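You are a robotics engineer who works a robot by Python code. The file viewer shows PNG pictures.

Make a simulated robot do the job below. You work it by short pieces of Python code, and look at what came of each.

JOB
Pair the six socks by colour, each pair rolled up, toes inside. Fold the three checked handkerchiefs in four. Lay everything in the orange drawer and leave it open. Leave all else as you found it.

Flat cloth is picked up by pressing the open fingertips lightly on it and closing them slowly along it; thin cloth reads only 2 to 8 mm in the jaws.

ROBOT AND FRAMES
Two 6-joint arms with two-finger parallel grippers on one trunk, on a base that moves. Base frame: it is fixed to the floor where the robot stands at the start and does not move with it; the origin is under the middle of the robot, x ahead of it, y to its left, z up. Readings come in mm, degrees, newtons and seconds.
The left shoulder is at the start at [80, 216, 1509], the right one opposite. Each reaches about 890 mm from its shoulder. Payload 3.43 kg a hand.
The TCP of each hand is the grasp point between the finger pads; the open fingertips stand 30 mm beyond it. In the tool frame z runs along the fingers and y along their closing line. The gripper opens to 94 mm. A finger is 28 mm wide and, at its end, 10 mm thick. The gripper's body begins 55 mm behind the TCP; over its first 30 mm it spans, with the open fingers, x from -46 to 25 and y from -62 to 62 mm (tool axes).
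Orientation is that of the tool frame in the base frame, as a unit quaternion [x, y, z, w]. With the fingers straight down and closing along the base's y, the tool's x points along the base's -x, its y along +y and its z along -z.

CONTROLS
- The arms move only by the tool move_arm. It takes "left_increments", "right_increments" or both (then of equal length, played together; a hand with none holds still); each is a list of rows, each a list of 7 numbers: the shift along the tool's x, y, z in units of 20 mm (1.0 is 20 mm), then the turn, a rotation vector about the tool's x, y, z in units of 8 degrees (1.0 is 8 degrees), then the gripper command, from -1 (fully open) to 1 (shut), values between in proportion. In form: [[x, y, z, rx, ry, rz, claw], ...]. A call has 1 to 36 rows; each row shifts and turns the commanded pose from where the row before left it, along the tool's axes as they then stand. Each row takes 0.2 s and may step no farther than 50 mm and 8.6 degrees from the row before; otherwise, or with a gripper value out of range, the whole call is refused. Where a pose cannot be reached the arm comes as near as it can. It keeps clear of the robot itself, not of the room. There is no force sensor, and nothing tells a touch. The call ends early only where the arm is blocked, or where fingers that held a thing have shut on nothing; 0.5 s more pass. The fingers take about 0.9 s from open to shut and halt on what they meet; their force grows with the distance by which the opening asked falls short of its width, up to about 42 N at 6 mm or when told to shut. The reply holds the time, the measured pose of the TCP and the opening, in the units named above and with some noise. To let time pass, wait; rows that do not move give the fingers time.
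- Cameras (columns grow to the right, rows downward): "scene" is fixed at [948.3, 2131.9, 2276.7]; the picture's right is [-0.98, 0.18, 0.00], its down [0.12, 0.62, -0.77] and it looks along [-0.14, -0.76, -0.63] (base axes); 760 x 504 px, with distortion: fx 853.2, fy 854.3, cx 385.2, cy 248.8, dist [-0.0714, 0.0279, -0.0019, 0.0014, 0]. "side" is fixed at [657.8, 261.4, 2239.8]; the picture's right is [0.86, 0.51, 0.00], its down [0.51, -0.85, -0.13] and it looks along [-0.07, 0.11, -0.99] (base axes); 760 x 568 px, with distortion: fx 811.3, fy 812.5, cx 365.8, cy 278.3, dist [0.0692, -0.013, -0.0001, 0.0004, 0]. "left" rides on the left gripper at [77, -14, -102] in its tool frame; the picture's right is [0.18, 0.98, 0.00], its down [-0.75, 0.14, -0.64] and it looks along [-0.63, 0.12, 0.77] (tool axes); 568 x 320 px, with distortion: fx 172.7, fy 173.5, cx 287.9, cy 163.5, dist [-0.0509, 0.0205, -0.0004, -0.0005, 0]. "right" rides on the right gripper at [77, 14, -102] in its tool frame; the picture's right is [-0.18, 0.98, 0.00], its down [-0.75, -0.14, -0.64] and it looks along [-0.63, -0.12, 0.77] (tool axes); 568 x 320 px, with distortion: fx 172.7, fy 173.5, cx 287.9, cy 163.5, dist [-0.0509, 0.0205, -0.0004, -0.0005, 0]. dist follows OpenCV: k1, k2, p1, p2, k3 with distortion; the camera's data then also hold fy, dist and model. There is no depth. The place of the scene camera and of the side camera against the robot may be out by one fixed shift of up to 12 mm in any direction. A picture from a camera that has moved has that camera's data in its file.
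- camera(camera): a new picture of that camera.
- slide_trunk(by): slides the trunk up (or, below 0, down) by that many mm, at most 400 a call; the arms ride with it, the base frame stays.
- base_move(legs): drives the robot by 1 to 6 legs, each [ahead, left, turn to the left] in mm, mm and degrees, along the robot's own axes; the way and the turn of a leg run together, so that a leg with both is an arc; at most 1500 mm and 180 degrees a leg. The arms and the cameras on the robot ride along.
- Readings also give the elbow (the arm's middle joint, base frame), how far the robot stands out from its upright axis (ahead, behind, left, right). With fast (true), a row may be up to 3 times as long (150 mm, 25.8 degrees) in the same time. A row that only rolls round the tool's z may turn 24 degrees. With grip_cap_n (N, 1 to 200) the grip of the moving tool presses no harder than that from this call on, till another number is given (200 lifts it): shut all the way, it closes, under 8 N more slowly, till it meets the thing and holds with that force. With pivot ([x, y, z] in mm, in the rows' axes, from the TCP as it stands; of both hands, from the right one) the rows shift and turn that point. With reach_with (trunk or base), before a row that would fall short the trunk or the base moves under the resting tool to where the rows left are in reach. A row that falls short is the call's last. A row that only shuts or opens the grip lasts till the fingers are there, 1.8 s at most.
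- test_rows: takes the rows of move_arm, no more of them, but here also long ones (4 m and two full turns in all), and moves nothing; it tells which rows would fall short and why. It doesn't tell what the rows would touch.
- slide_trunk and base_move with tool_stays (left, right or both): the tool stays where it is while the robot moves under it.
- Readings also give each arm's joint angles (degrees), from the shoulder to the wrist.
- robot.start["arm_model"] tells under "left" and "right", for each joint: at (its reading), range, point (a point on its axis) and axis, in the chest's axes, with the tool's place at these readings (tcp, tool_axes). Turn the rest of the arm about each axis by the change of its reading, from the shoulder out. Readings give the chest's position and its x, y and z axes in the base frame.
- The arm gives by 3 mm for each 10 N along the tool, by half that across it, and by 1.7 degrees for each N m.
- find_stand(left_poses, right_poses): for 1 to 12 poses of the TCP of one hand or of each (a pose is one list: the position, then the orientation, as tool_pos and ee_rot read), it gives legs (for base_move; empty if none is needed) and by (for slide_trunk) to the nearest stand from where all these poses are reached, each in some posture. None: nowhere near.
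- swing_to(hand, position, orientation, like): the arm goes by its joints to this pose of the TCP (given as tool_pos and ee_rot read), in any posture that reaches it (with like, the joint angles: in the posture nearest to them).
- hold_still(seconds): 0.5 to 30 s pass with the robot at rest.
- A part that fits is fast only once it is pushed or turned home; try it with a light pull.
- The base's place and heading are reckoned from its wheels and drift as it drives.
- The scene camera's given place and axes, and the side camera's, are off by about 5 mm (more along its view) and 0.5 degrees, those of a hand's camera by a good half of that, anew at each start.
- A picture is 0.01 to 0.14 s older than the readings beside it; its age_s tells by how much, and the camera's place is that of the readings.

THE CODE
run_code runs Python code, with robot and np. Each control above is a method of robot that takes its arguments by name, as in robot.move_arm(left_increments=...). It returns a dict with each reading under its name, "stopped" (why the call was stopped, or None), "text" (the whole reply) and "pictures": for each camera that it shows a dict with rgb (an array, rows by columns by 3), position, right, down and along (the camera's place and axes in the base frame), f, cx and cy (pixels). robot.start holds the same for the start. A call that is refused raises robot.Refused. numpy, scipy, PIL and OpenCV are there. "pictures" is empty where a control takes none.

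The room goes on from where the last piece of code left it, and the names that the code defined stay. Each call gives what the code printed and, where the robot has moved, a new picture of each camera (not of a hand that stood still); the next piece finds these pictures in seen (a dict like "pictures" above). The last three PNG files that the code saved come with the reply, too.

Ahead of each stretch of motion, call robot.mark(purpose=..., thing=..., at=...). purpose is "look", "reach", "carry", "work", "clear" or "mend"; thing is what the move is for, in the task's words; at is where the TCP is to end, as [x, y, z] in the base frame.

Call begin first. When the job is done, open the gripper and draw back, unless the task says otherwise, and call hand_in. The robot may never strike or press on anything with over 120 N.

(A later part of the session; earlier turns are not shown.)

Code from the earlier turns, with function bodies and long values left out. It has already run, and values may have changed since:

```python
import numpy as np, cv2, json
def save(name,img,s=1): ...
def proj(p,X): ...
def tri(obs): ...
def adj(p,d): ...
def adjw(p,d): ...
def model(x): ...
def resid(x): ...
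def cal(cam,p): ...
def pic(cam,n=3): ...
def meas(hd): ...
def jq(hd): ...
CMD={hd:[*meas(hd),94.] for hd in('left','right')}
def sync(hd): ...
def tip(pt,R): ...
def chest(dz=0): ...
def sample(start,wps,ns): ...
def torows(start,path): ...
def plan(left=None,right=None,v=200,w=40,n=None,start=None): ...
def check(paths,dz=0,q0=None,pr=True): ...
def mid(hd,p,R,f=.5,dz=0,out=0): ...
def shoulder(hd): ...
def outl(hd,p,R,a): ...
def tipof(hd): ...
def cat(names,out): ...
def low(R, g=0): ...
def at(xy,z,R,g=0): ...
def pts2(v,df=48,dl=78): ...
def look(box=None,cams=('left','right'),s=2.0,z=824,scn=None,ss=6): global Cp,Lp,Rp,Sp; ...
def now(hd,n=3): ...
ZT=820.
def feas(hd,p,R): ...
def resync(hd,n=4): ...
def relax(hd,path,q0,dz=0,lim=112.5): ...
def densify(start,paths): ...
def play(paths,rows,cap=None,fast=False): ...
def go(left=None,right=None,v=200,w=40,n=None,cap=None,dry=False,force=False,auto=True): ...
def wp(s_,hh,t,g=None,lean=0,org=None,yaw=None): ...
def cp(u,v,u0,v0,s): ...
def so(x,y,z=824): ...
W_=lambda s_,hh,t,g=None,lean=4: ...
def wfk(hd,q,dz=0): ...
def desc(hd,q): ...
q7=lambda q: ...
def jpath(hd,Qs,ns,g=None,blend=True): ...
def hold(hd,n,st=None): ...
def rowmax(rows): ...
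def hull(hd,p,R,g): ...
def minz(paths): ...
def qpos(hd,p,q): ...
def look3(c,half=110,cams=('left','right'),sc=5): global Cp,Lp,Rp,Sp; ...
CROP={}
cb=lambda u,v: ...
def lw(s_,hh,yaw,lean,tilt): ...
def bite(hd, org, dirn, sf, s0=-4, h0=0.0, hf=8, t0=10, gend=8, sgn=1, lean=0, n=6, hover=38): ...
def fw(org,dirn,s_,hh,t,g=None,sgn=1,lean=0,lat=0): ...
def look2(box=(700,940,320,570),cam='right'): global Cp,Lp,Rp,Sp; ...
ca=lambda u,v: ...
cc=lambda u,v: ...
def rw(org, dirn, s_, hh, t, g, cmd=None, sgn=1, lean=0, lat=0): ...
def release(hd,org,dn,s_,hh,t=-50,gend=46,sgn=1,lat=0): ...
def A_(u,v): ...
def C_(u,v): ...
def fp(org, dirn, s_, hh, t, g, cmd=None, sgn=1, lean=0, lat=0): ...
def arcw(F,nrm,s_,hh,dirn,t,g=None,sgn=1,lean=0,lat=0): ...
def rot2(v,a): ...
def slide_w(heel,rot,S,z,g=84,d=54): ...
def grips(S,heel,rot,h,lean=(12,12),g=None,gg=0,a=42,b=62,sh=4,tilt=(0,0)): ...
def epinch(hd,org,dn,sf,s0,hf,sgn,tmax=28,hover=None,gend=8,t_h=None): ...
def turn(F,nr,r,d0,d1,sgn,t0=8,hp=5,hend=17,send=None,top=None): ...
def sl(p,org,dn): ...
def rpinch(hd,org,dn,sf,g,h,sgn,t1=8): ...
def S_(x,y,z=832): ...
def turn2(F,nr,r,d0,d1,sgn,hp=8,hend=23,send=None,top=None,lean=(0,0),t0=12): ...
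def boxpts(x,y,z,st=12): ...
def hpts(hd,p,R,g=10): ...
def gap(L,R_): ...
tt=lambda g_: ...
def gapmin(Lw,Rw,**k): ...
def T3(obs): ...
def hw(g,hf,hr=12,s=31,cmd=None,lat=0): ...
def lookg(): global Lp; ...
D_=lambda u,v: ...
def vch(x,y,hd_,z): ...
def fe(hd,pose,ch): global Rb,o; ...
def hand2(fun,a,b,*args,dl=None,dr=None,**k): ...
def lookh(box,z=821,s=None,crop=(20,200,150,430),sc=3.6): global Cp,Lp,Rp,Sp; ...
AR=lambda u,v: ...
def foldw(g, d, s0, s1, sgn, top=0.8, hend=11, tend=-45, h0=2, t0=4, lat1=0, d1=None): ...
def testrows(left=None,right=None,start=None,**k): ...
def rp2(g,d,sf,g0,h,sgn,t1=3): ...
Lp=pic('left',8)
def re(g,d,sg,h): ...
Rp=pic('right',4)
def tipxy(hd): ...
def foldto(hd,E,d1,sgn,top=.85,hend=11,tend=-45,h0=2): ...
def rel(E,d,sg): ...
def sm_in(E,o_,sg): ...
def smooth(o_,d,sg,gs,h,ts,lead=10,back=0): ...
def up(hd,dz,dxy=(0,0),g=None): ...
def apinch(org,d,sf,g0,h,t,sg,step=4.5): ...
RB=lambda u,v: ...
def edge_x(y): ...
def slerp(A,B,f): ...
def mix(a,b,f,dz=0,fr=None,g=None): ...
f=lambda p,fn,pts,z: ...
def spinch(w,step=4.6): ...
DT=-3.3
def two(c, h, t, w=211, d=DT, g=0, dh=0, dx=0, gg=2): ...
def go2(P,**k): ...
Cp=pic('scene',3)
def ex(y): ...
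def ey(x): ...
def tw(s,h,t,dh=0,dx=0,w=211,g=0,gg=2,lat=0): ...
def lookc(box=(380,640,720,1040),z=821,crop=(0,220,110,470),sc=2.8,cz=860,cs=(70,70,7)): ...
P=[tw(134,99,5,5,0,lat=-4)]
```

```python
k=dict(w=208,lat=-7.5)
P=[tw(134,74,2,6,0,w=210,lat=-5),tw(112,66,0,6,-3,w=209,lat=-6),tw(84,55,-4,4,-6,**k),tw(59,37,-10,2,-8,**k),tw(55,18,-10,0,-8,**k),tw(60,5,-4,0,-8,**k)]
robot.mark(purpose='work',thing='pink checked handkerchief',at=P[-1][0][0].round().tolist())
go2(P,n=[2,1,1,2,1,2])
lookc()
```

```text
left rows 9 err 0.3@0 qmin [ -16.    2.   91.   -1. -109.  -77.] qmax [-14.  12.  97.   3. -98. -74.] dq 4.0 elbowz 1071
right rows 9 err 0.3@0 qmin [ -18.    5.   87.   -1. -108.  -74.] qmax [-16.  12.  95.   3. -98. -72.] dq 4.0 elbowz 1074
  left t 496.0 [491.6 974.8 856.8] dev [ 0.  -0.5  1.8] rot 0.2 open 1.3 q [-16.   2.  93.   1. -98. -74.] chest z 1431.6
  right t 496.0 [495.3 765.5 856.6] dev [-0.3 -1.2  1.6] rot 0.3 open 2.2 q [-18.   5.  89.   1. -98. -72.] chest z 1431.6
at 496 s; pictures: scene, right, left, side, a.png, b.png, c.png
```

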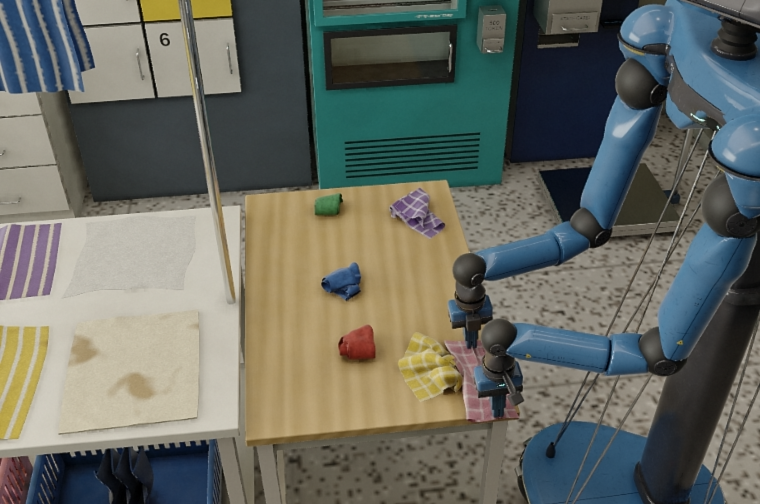

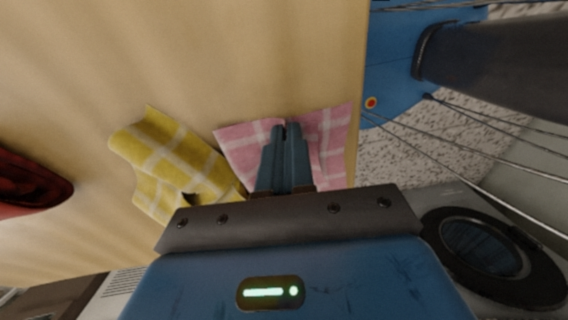

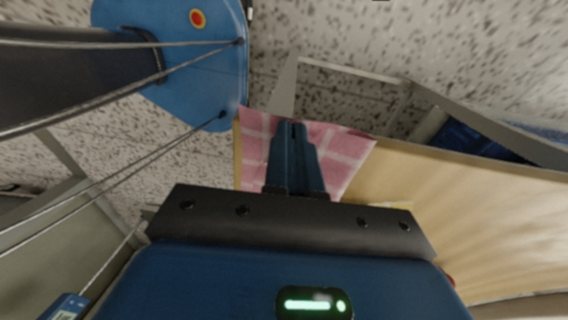

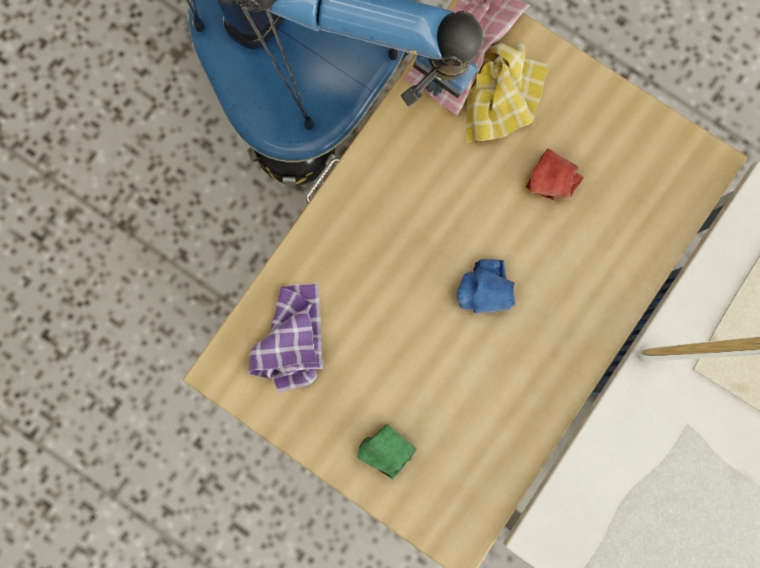

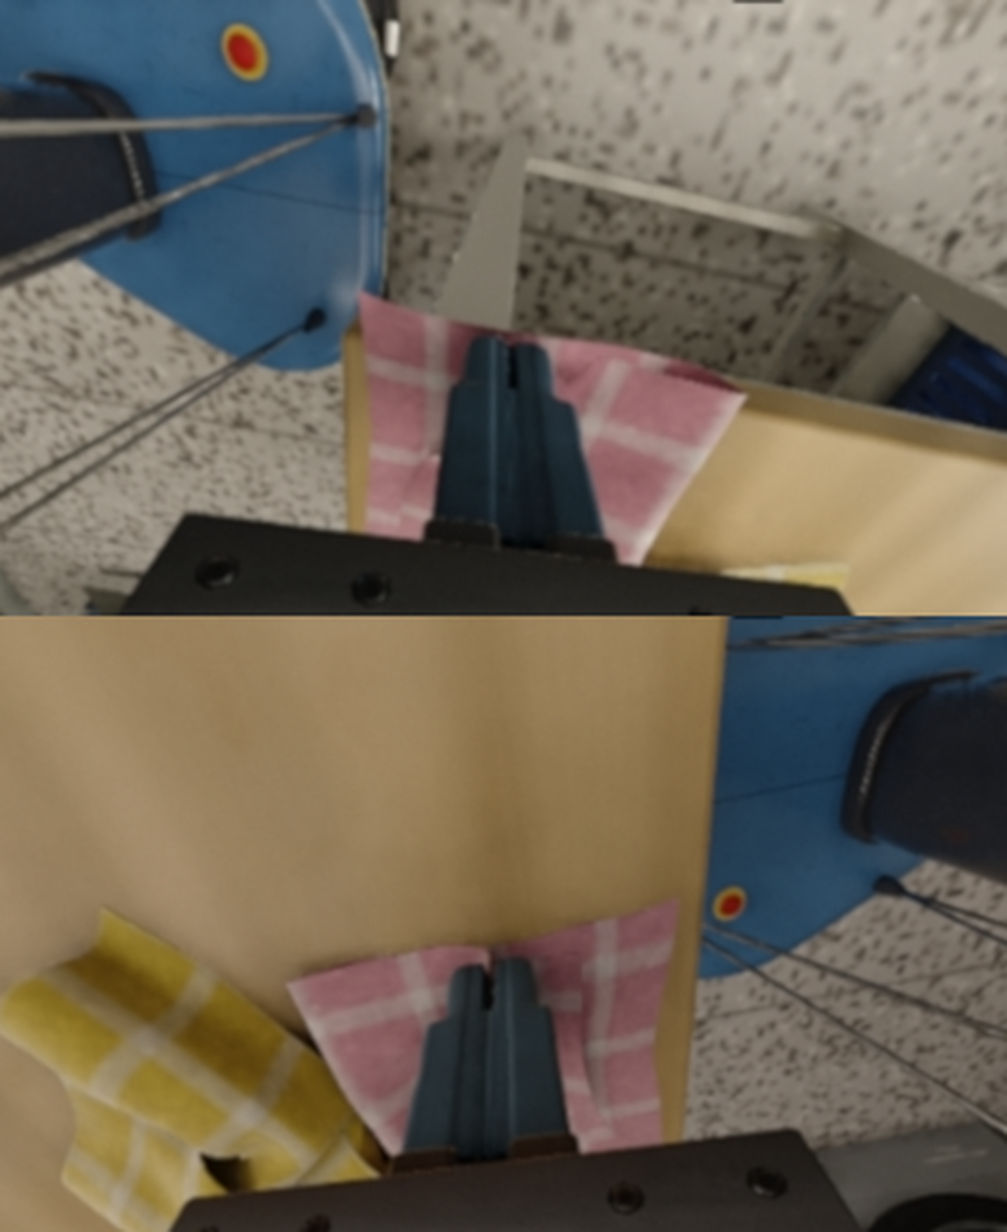

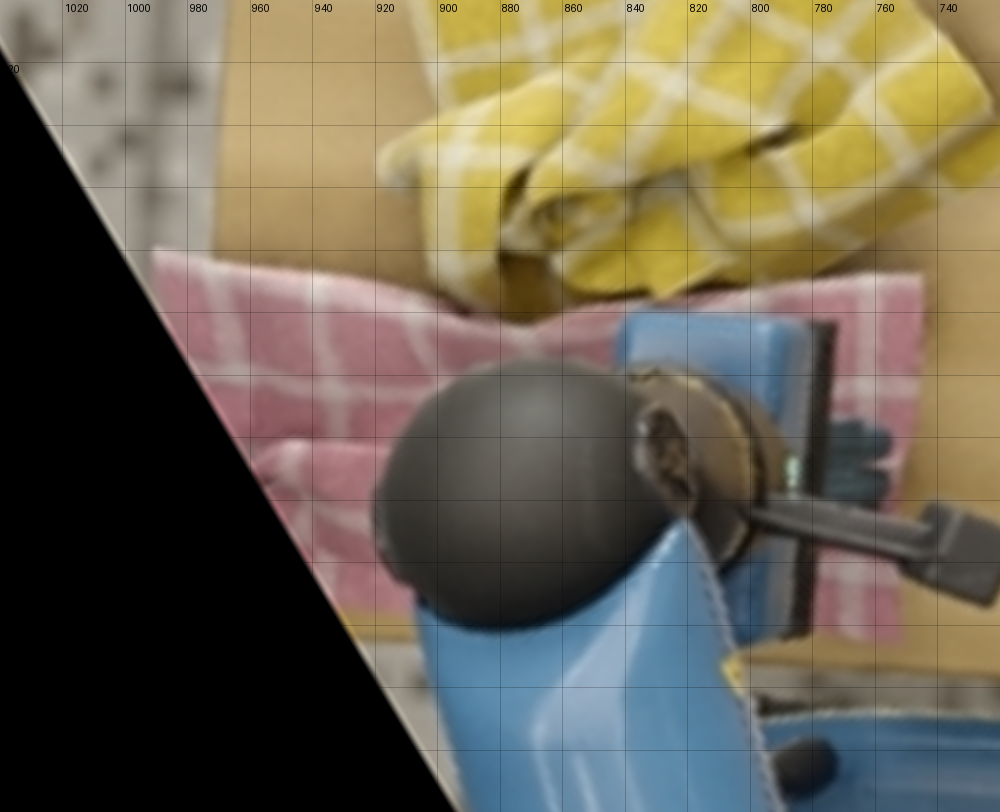

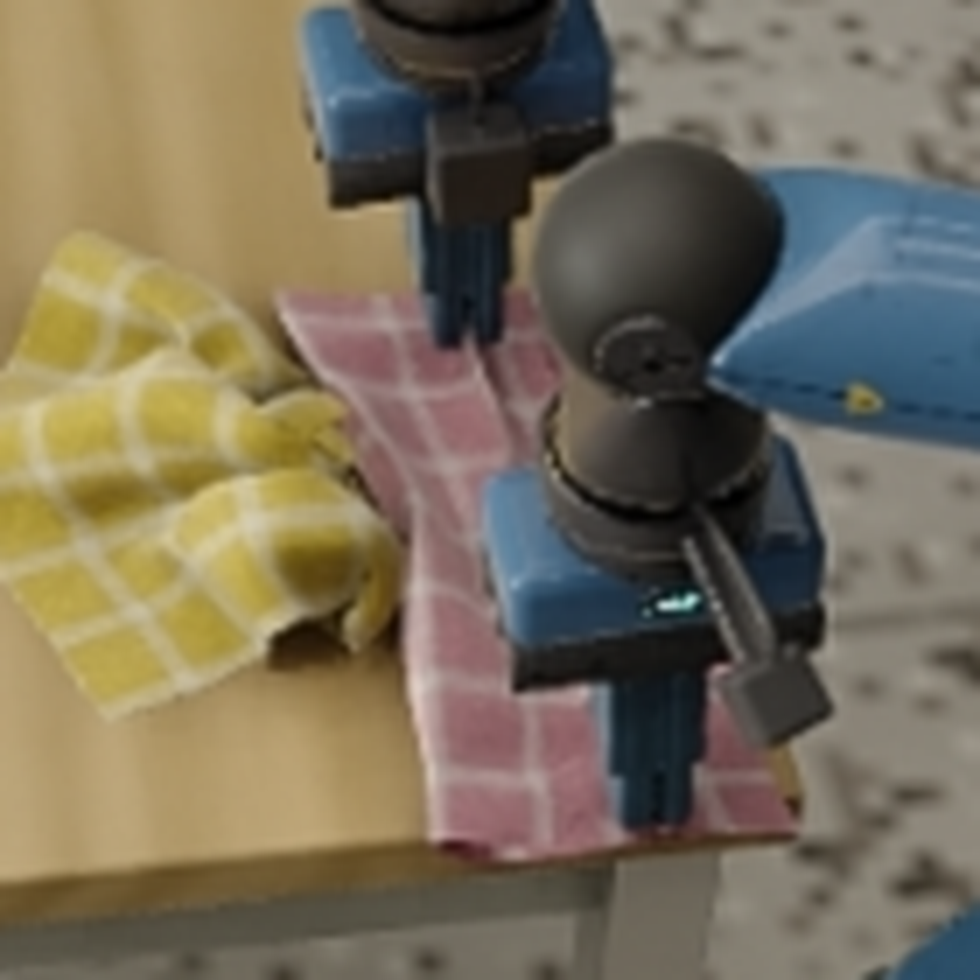

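```python
print('R tail',f(Rp,AR,[(586,960),(582,1000),(585,1060),(600,1120)],823),'bottom',f(Rp,AR,[(680,900),(660,1000),(658,1100)],821.5))
print('L tail',f(Lp,A_,[(447,335),(445,380),(440,450),(405,500)],823),'bottom',f(Lp,A_,[(362,340),(368,450)],821.5))
save('a.png',Lp['rgb'][90:200,225:390],6);save('b.png',Rp['rgb'][90:200,200:370],6)
```

```text
R tail [[464.1, 762.6], [467.2, 776.6], [469.5, 801.8], [467.4, 834.2]] bottom [[433.9, 751.6], [441.0, 784.9], [443.1, 831.9]]
L tail [[472.6, 984.7], [472.8, 969.3], [472.5, 940.7], [460.0, 913.5]] bottom [[446.4, 978.4], [446.2, 934.9]]
at 496 s; pictures: a.png, b.png
```

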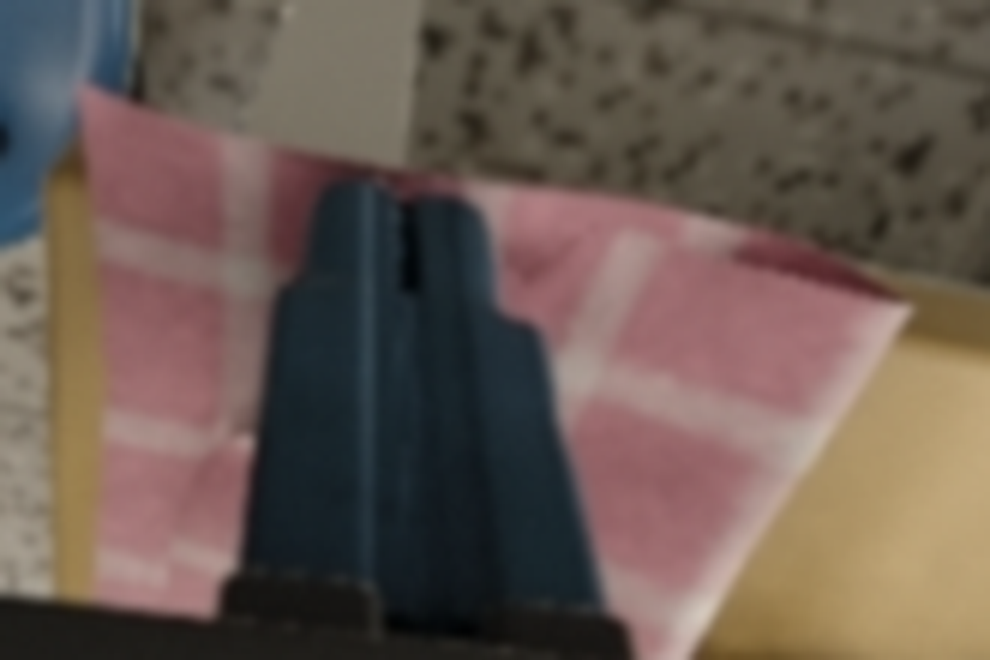

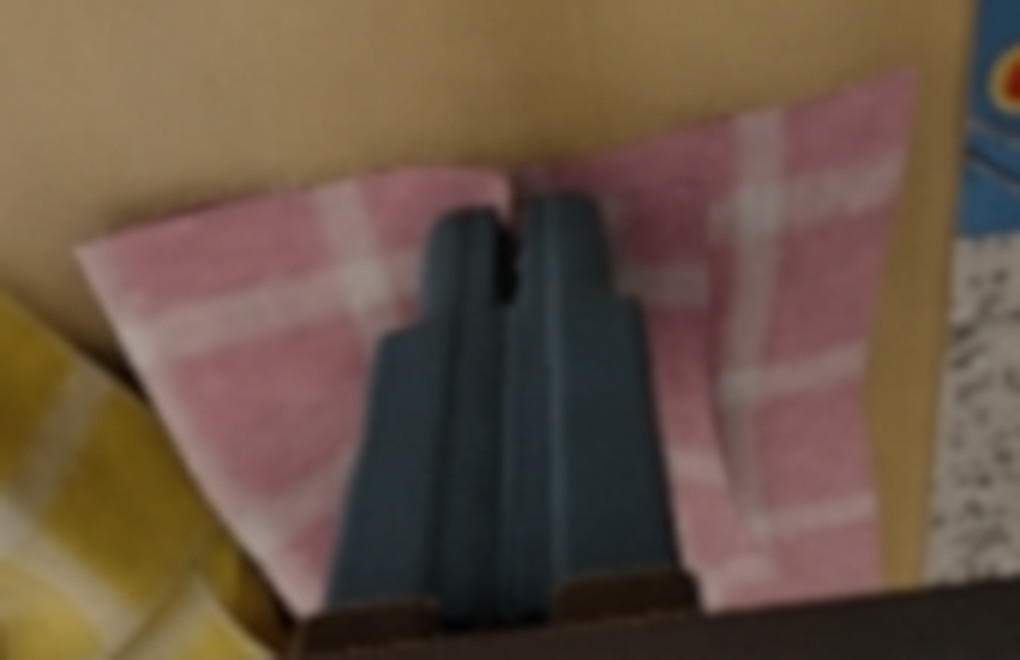

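```python
def smo(s,dx,gl,gr,w,lat,h=-.3,t=-.3,step=6):
    n=int(np.ceil(max(gl,gr)/step));L=[];R=[]
    fr=[0]+[(i+1)/n for i in range(n)]
    for i,a in enumerate(fr):
        b=fr[min(i+1,n)]
        L.append(tw(s,h,t,0,dx,w,max(2+(gl-2)*b,8),2+(gl-2)*a,lat)[0]);R.append(tw(s,h,t,0,dx,w,max(2+(gr-2)*b,8),2+(gr-2)*a,lat)[1])
    return L,R
robot.mark(purpose='work',thing='pink checked handkerchief',at=tw(60,0,0,0,-8,**k)[0][0].round().tolist())
go2([tw(60,-.1,-.3,0,-8,**k)],n=[2])
L,R=smo(60,-8,30,32,208,-7.5)
go(left=L,right=R,n=[1]*len(L))
robot.mark(purpose='clear',thing='pink checked handkerchief',at=(L[-1][0]+[0,0,25]).round().tolist())
go(left=[up('left',26,(0,4))],right=[up('right',26,(0,-4))],n=[2])
lookc()
```

```text
left rows 2 err 0.2@1 qmin [-17.  -0.  93.   0. -96. -74.] qmax [-17.   1.  94.   1. -94. -73.] dq 2.0 elbowz 1069
right rows 2 err 0.2@0 qmin [-18.   3.  90.   0. -96. -71.] qmax [-18.   4.  91.   1. -94. -71.] dq 2.0 elbowz 1072
  left t 497.0 [490.2 974.4 853.7] dev [ 0.5 -1.   3.8] rot 0.1 open 1.3 q [-17.   0.  95.  -0. -95. -73.] chest z 1431.8
  right t 497.0 [492.8 765.8 852.8] dev [-0.9 -1.   2.9] rot 0.1 open 2.2 q [-18.   3.  92.   0. -94. -71.] chest z 1431.8
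left rows 7 err 0.0@0 qmin [-18.  -2.  94.   0. -94. -73.] qmax [-17.   0.  96.   0. -94. -73.] dq 0.0 elbowz 1069
right rows 7 err 0.0@0 qmin [-19.   1.  91.   0. -94. -71.] qmax [-18.   3.  93.   0. -94. -70.] dq 0.0 elbowz 1070
  left t 503.9 [476.2 975.6 852.6] dev [ 0.5 -0.6  2.8] rot 0.4 open 29.5 q [-18.  -2.  97.   0. -95. -72.] chest z 1431.6
  right t 503.9 [478.1 766.2 852.1] dev [-0.6 -1.5  2.3] rot 0.4 open 32.2 q [-19.   0.  94.   0. -94. -71.] chest z 1431.6
left rows 2 err 0.3@1 qmin [-17.  -2.  99.   0. -99. -73.] qmax [-17.  -2. 101.   0. -97. -73.] dq 2.0 elbowz 1068
right rows 2 err 0.3@1 qmin [-19.   0.  96.   0. -99. -71.] qmax [-19.   0.  98.   0. -97. -71.] dq 2.0 elbowz 1070
  left t 504.8 [475.9 979.8 876.7] dev [ 0.2 -0.4  0.9] rot 0.1 open 29.5 q [-17.  -2. 102.   0. -99. -73.] chest z 1431.6
  right t 504.8 [477.7 762.6 876.6] dev [-1.  -1.1  0.8] rot 0.2 open 32.4 q [-18.   0.  99.   0. -99. -71.] chest z 1431.6
at 505 s; pictures: scene, right, left, side, a.png, b.png, c.png
```

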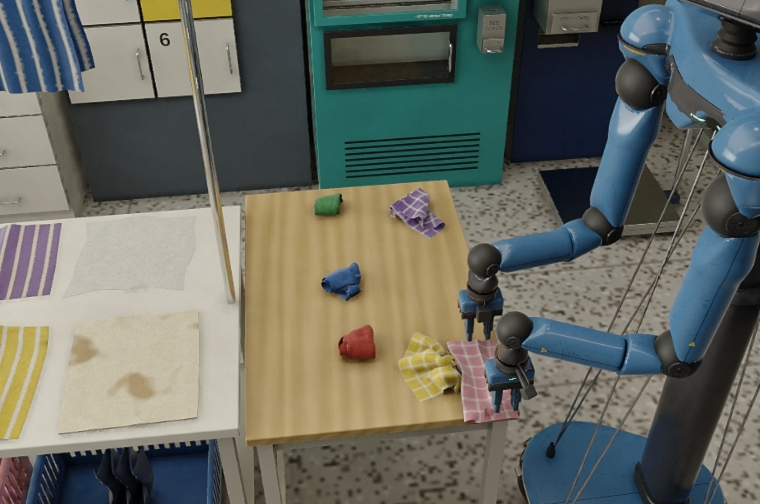

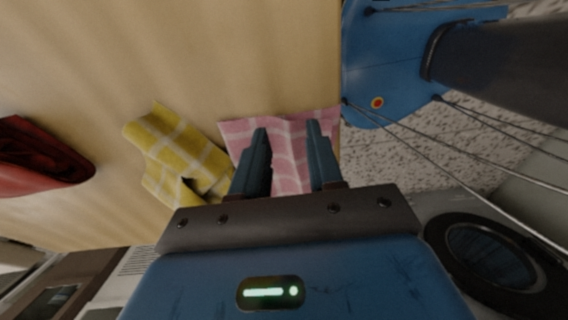

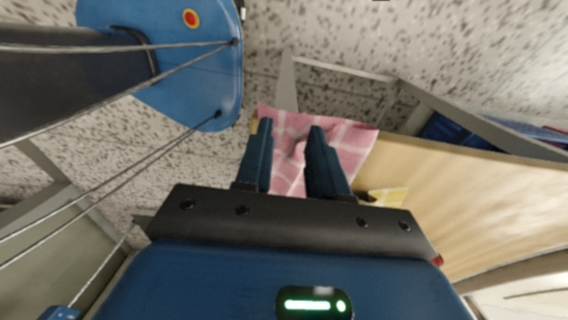

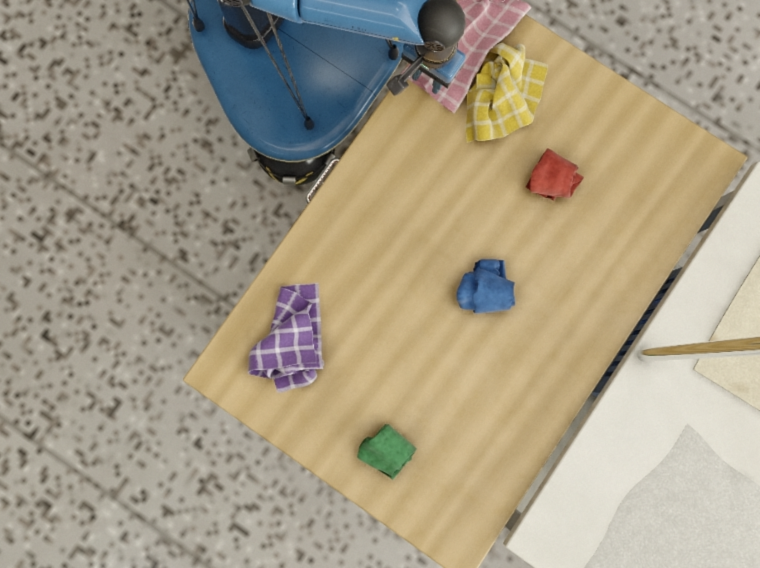

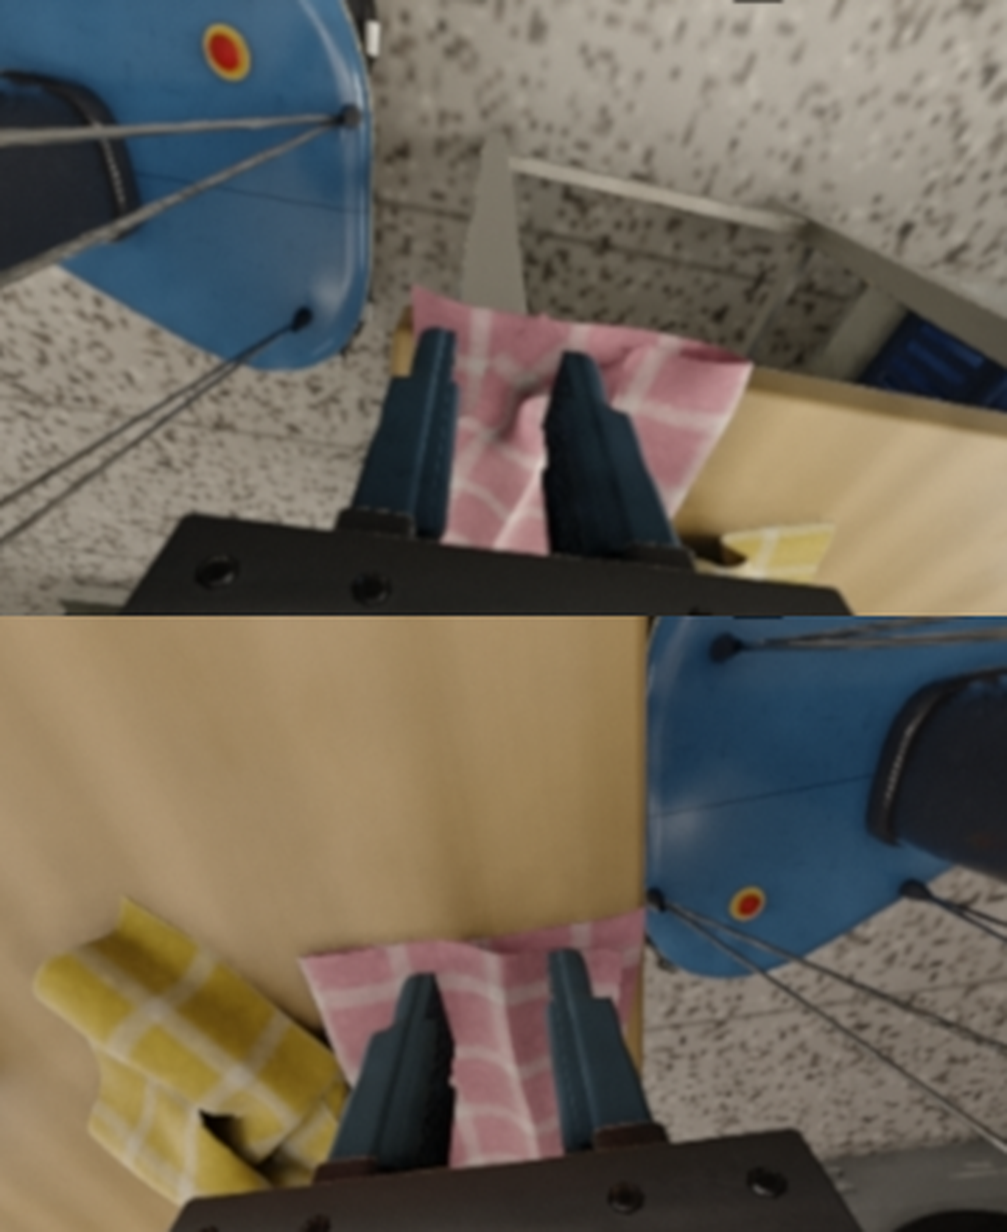

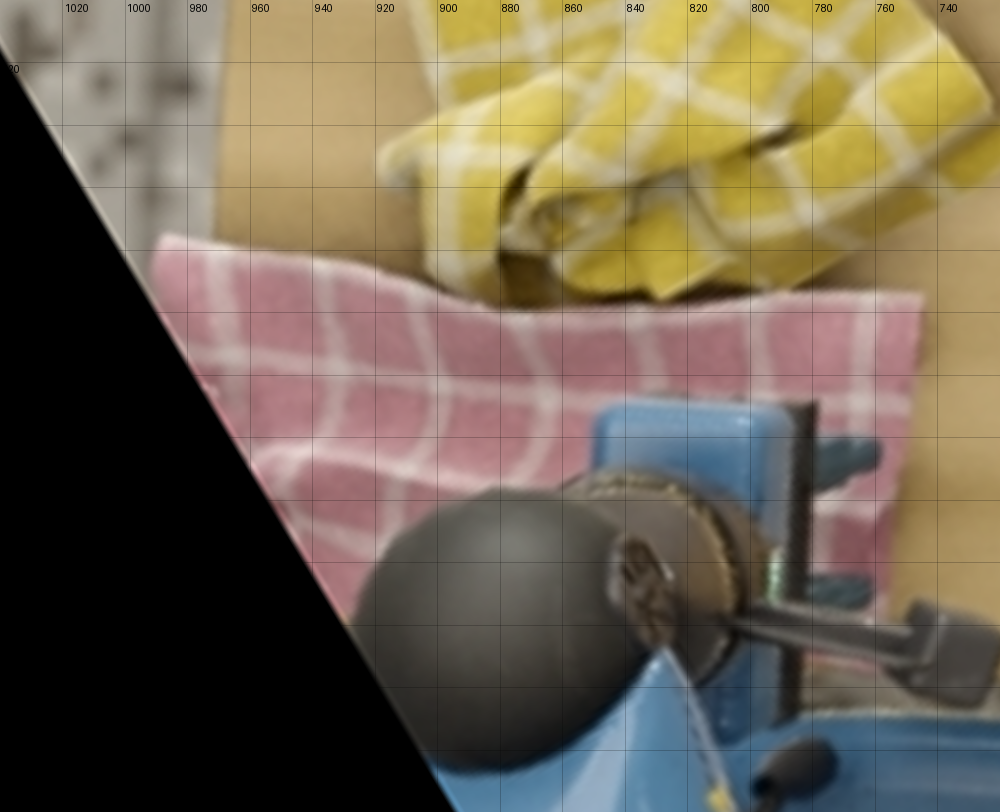

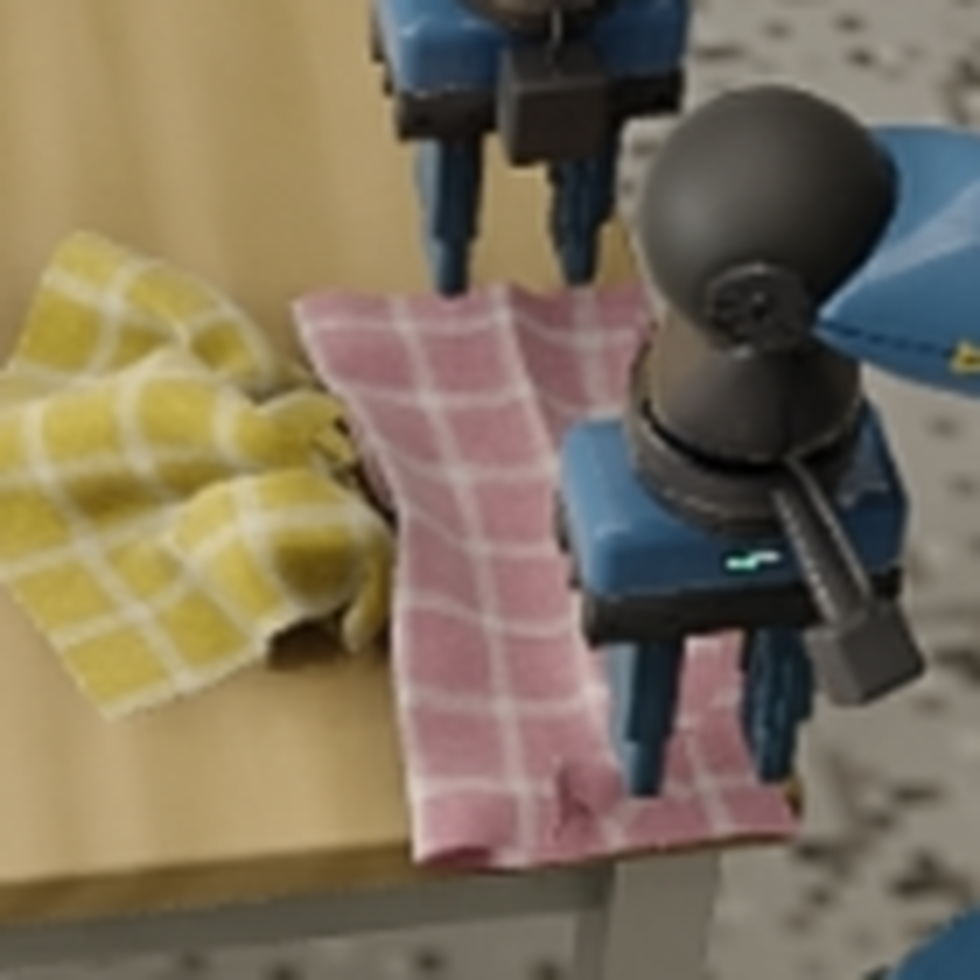

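```python
Lp=pic('left',6);Cp=pic('scene',6)
save('a.png',Lp['rgb'][95:200,245:385],7.5);CROP['a']=(245,95,7.5)
u,v=proj(Cp,np.array([500,970,822.])).astype(int);save('c.png',Cp['rgb'][v-25:v+15,u-35:u+35],15);CROP['c']=(u-35,v-25,15)
```

```text
at 505 s; pictures: a.png, c.png
```

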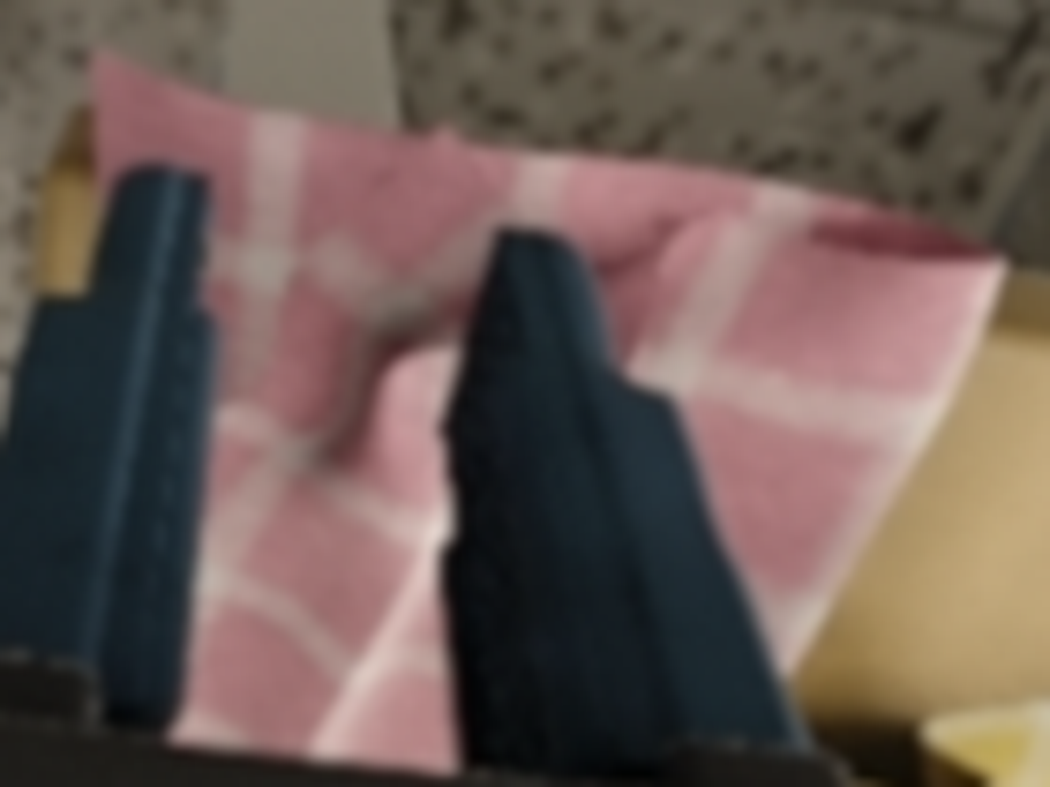

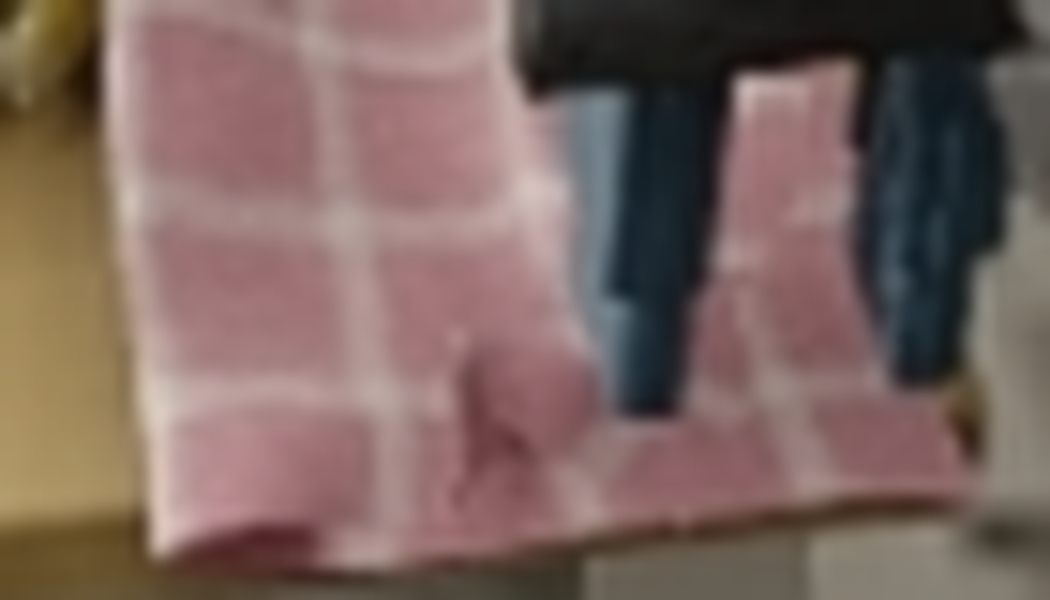

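```python
print('top corner',tri([(Lp,A_(447,130)),(Cp,C_(682,525))]))
print('top near edge',f(Lp,A_,[(447,135),(370,190),(320,255),(235,400),(210,570)],822.5))
print('stripe1',f(Lp,A_,[(490,215),(400,310),(340,420),(280,470),(230,550)],823))
print('bottom',f(Lp,A_,[(97,150),(270,260),(255,390)],821.5))
print('ridge',tri([(Lp,A_(430,540)),(Cp,C_(535,200))]),tri([(Lp,A_(690,235)),(Cp,C_(462,490))]))
print('3rd stripe',f(Lp,A_,[(760,230),(680,375)],823),'crease',f(Lp,A_,[(1003,262),(910,420)],825))
```

```text
top corner (array([487.5, 993.4, 820.3]), [np.float64(3.1), np.float64(3.1)])
top near edge [[489.2, 990.9], [480.8, 982.4], [475.7, 972.5], [466.5, 948.0], [465.3, 914.9]]
stripe1 [[496.6, 981.3], [487.4, 965.9], [481.8, 946.8], [474.2, 936.7], [468.1, 920.0]]
bottom [[446.1, 983.0], [469.3, 970.3], [469.2, 949.4]]
ridge (array([495.1, 943.7, 838.6]), [np.float64(3.4), np.float64(3.4)]) (array([519. , 988.1, 829.6]), [np.float64(2.9), np.float64(2.9)])
3rd stripe [[531.9, 983.9], [528.3, 960.7]] crease [[564.6, 984.8], [562.8, 958.9]]
at 505 s; pictures: none, as the robot has not moved
```

```python
oP=np.array([526.,955.]);dS=-6
Lw=[fp(oP,dS,0,26,0,39,39,1),fp(oP,dS,0,-2,0,39,39,1)]
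pr,Rr=CMD['right'][:2]
Rw=[(pr+[0,-25,22],Rr,32),(pr+[0,-60,36],Rr,32)]
robot.mark(purpose='mend',thing='pink checked handkerchief',at=Lw[-1][0].round().tolist())
go(left=Lw,right=Rw,n=[2,3])
p,R=now('left');print('tilt',np.degrees(np.arcsin(R[2,1])),np.degrees(np.arcsin(R[2,0])),p)
gs=[39.4,47,55,63,65]
go(left=[fp(oP,dS,.4*i,-2,0,g,min(g+8,65),1) for i,g in enumerate(gs)],n=[1]*5)
lookc()
save('a.png',Lp['rgb'][95:200,215:385],6);CROP['a']=(215,95,6)
```

```text
left rows 5 err 0.3@3 qmin [-19.   0.  90.   0. -99. -74.] qmax [-18.   3.  98.   0. -93. -74.] dq 3.0 elbowz 1070
right rows 5 err 0.2@0 qmin [ -17.   -1.  100.    0. -106.  -81.] qmax [  -9.   -0.  106.    0. -101.  -72.] dq 3.0 elbowz 1069
  left t 506.8 [507.9 955.8 852.6] dev [ 1.3 -1.2  4.6] rot 0.3 open 39.1 q [-19.   3.  91.  -0. -94. -74.] chest z 1431.7
  right t 506.8 [477.8 702.2 912.7] dev [-0.9 -1.5  0.9] rot 0.2 open 32.4 q [  -9.   -1.  107.    0. -106.  -81.] chest z 1431.7
tilt 0.1349751562838781 0.033418413062991176 [507.3 955.7 852.1]
left rows 5 err 0.0@0 qmin [-19.   2.  90.   0. -93. -74.] qmax [-19.   3.  92.   0. -93. -74.] dq 1.0 elbowz 1071
  left t 508.6 [497.4 956.5 852.5] dev [ 2.1 -1.7  4.5] rot 0.2 open 65.1 q [-20.   2.  92.   0. -94. -74.] chest z 1431.6
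at 509 s; pictures: scene, right, left, side, b.png, c.png, a.png
```

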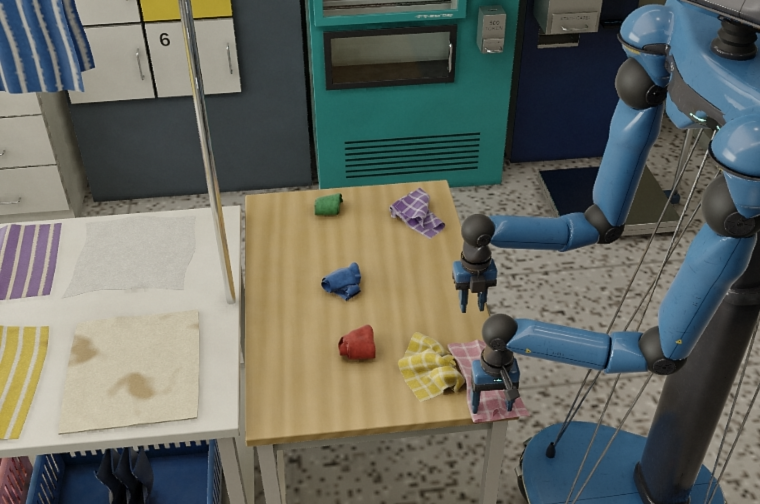

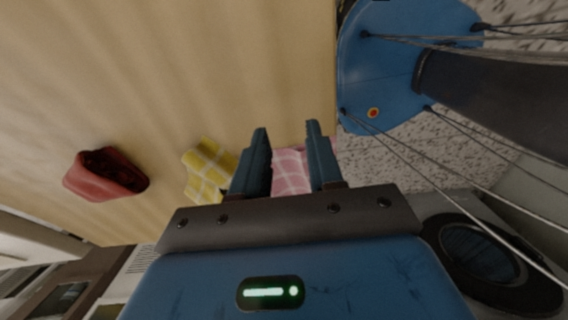

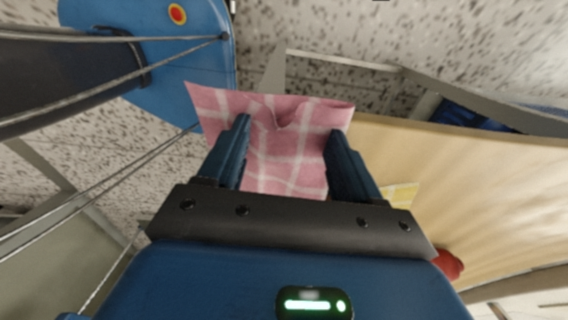

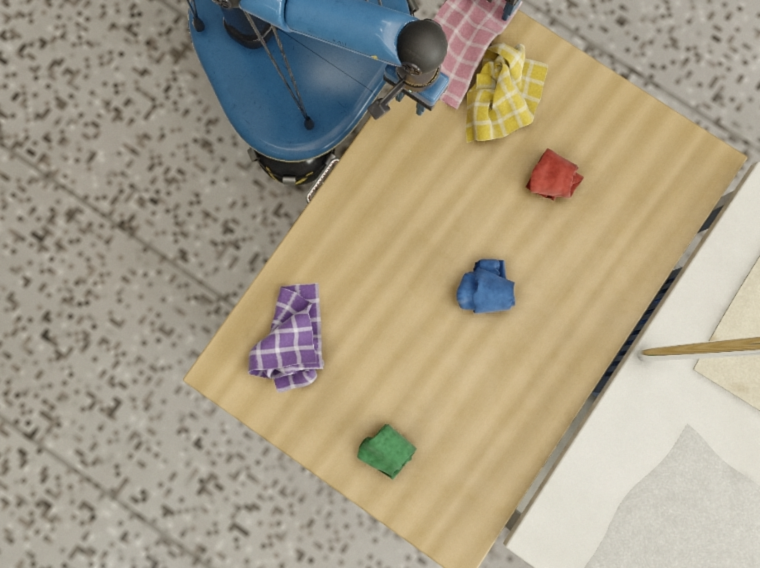

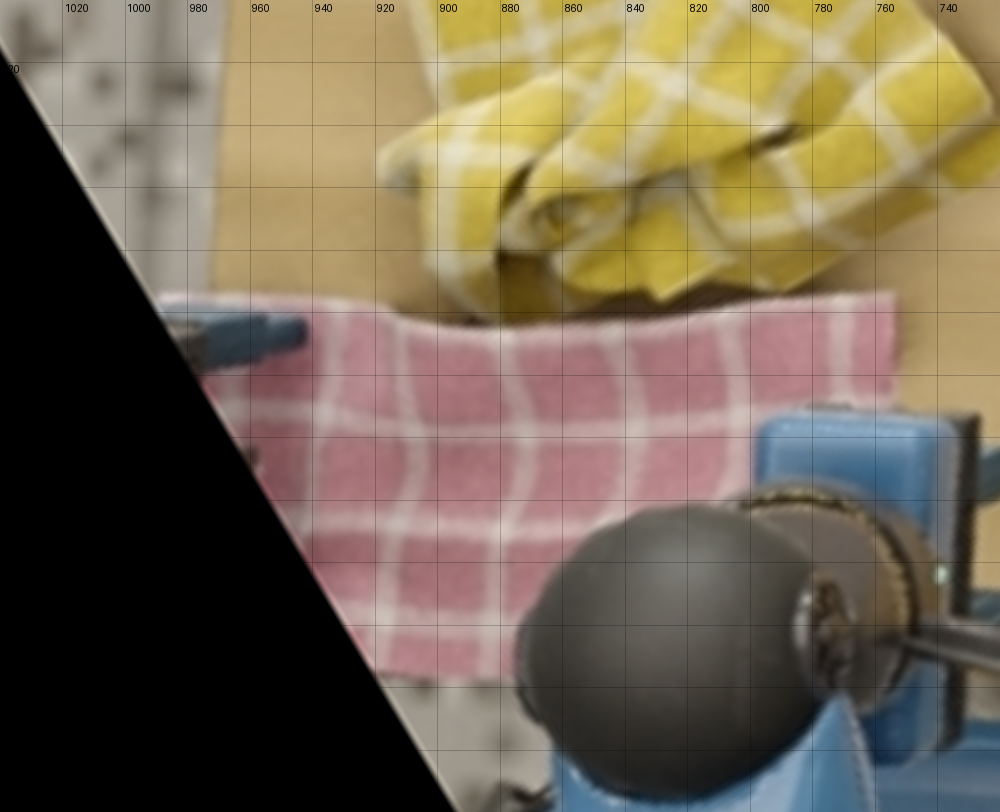

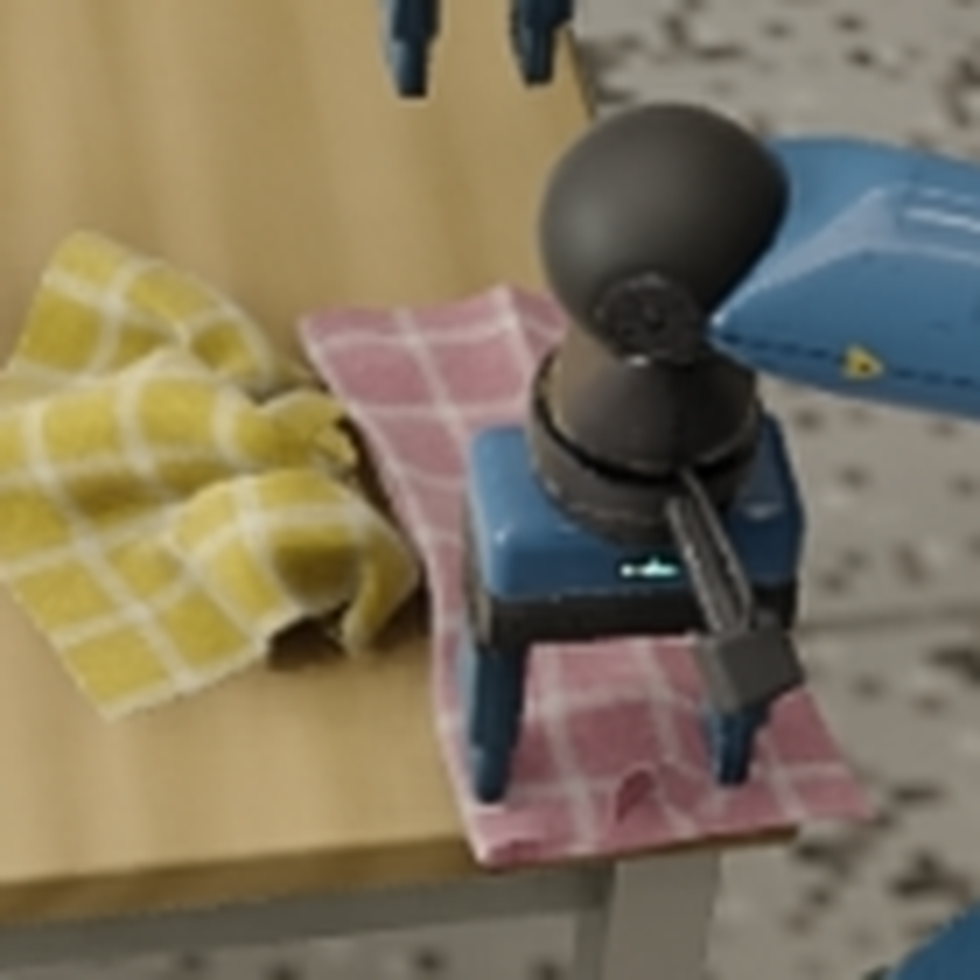

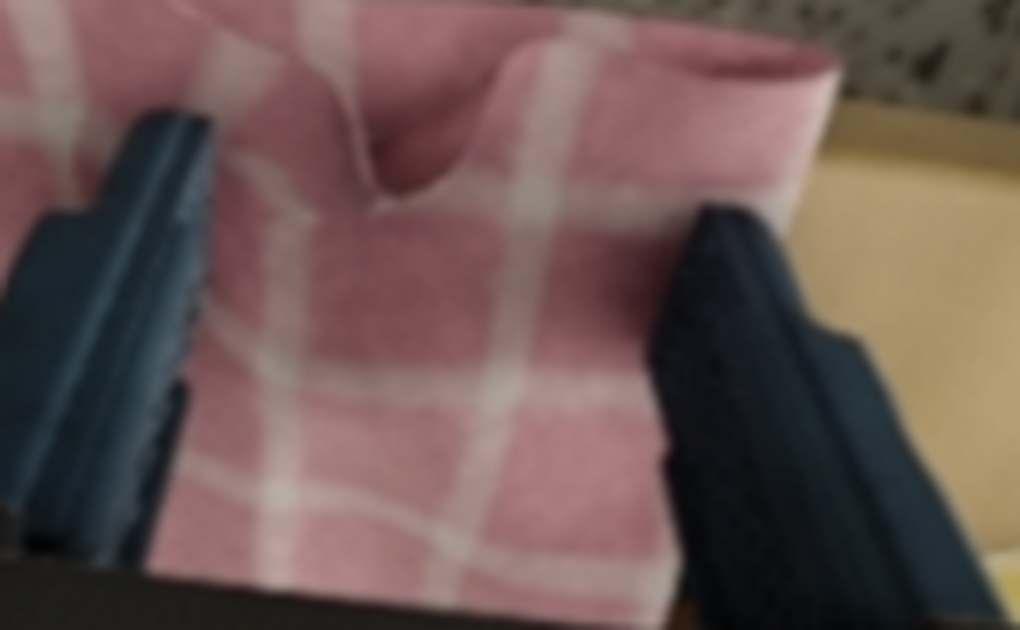

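```python
dG=DT+270
def sg_(x,out,h,t,g,cmd=None,lean=0):  # left hand at the table's left edge; tip centre 'out' mm outside
    w=fw((x,ey(x)),dG,-out,h,t,g,-1,lean);return (w[0],w[1],g if cmd is None else cmd)
pre=sg_(486,45,8,72,50)
cl=CMD['left'];a=up('left',22,(0,3),62)
Lw=[a,mix(a,pre,.35,34,.35,56),mix(a,pre,.75,26,.75,52),pre]
print(pre[0]);
robot.mark(purpose='reach',thing='pink checked handkerchief',at=pre[0].round().tolist())
go(left=Lw,n=[1,5,5,4],dry=True)
paths,rows=plan(Lw,None,n=[1,5,5,4])
for p,R,g in paths['left']:
    H=hpts('left',p,R,g);m=(H[:,1]<ey(H[:,0])+20)&(H[:,0]>ex(H[:,1])-20);print(round(H[m][:,2].min()-ZT) if m.any() else '-',end=' ')
```

```text
[ 490.2 1048.7  837.3]
left rows 16 err 0.0@14 qmin [ -19.    1.   49.    0. -111.  -74.] qmax [ 26.  12.  96.  61. -97. -36.] dq 6.0 elbowz 1070
20 24 27 28 30 31 32 28 31 56 55 55 53 - - -
at 509 s; pictures: none, as the robot has not moved
```

```python
go(left=Lw,n=[1,5,5,4])
lookc()
save('a.png',Lp['rgb'][20:200,150:400],4.5);CROP['a']=(150,20,4.5)
```

```text
left rows 16 err 0.0@14 qmin [ -19.    1.   49.    0. -111.  -74.] qmax [ 26.  12.  96.  61. -97. -36.] dq 6.0 elbowz 1070
  left t 512.2 [ 491.3 1048.1  838.3] dev [ 1.1 -0.6  1. ] rot 0.3 open 49.9 q [  26.   12.   49.   61. -103.  -36.] chest z 1431.6
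at 512 s; pictures: scene, left, side, b.png, c.png, a.png
```

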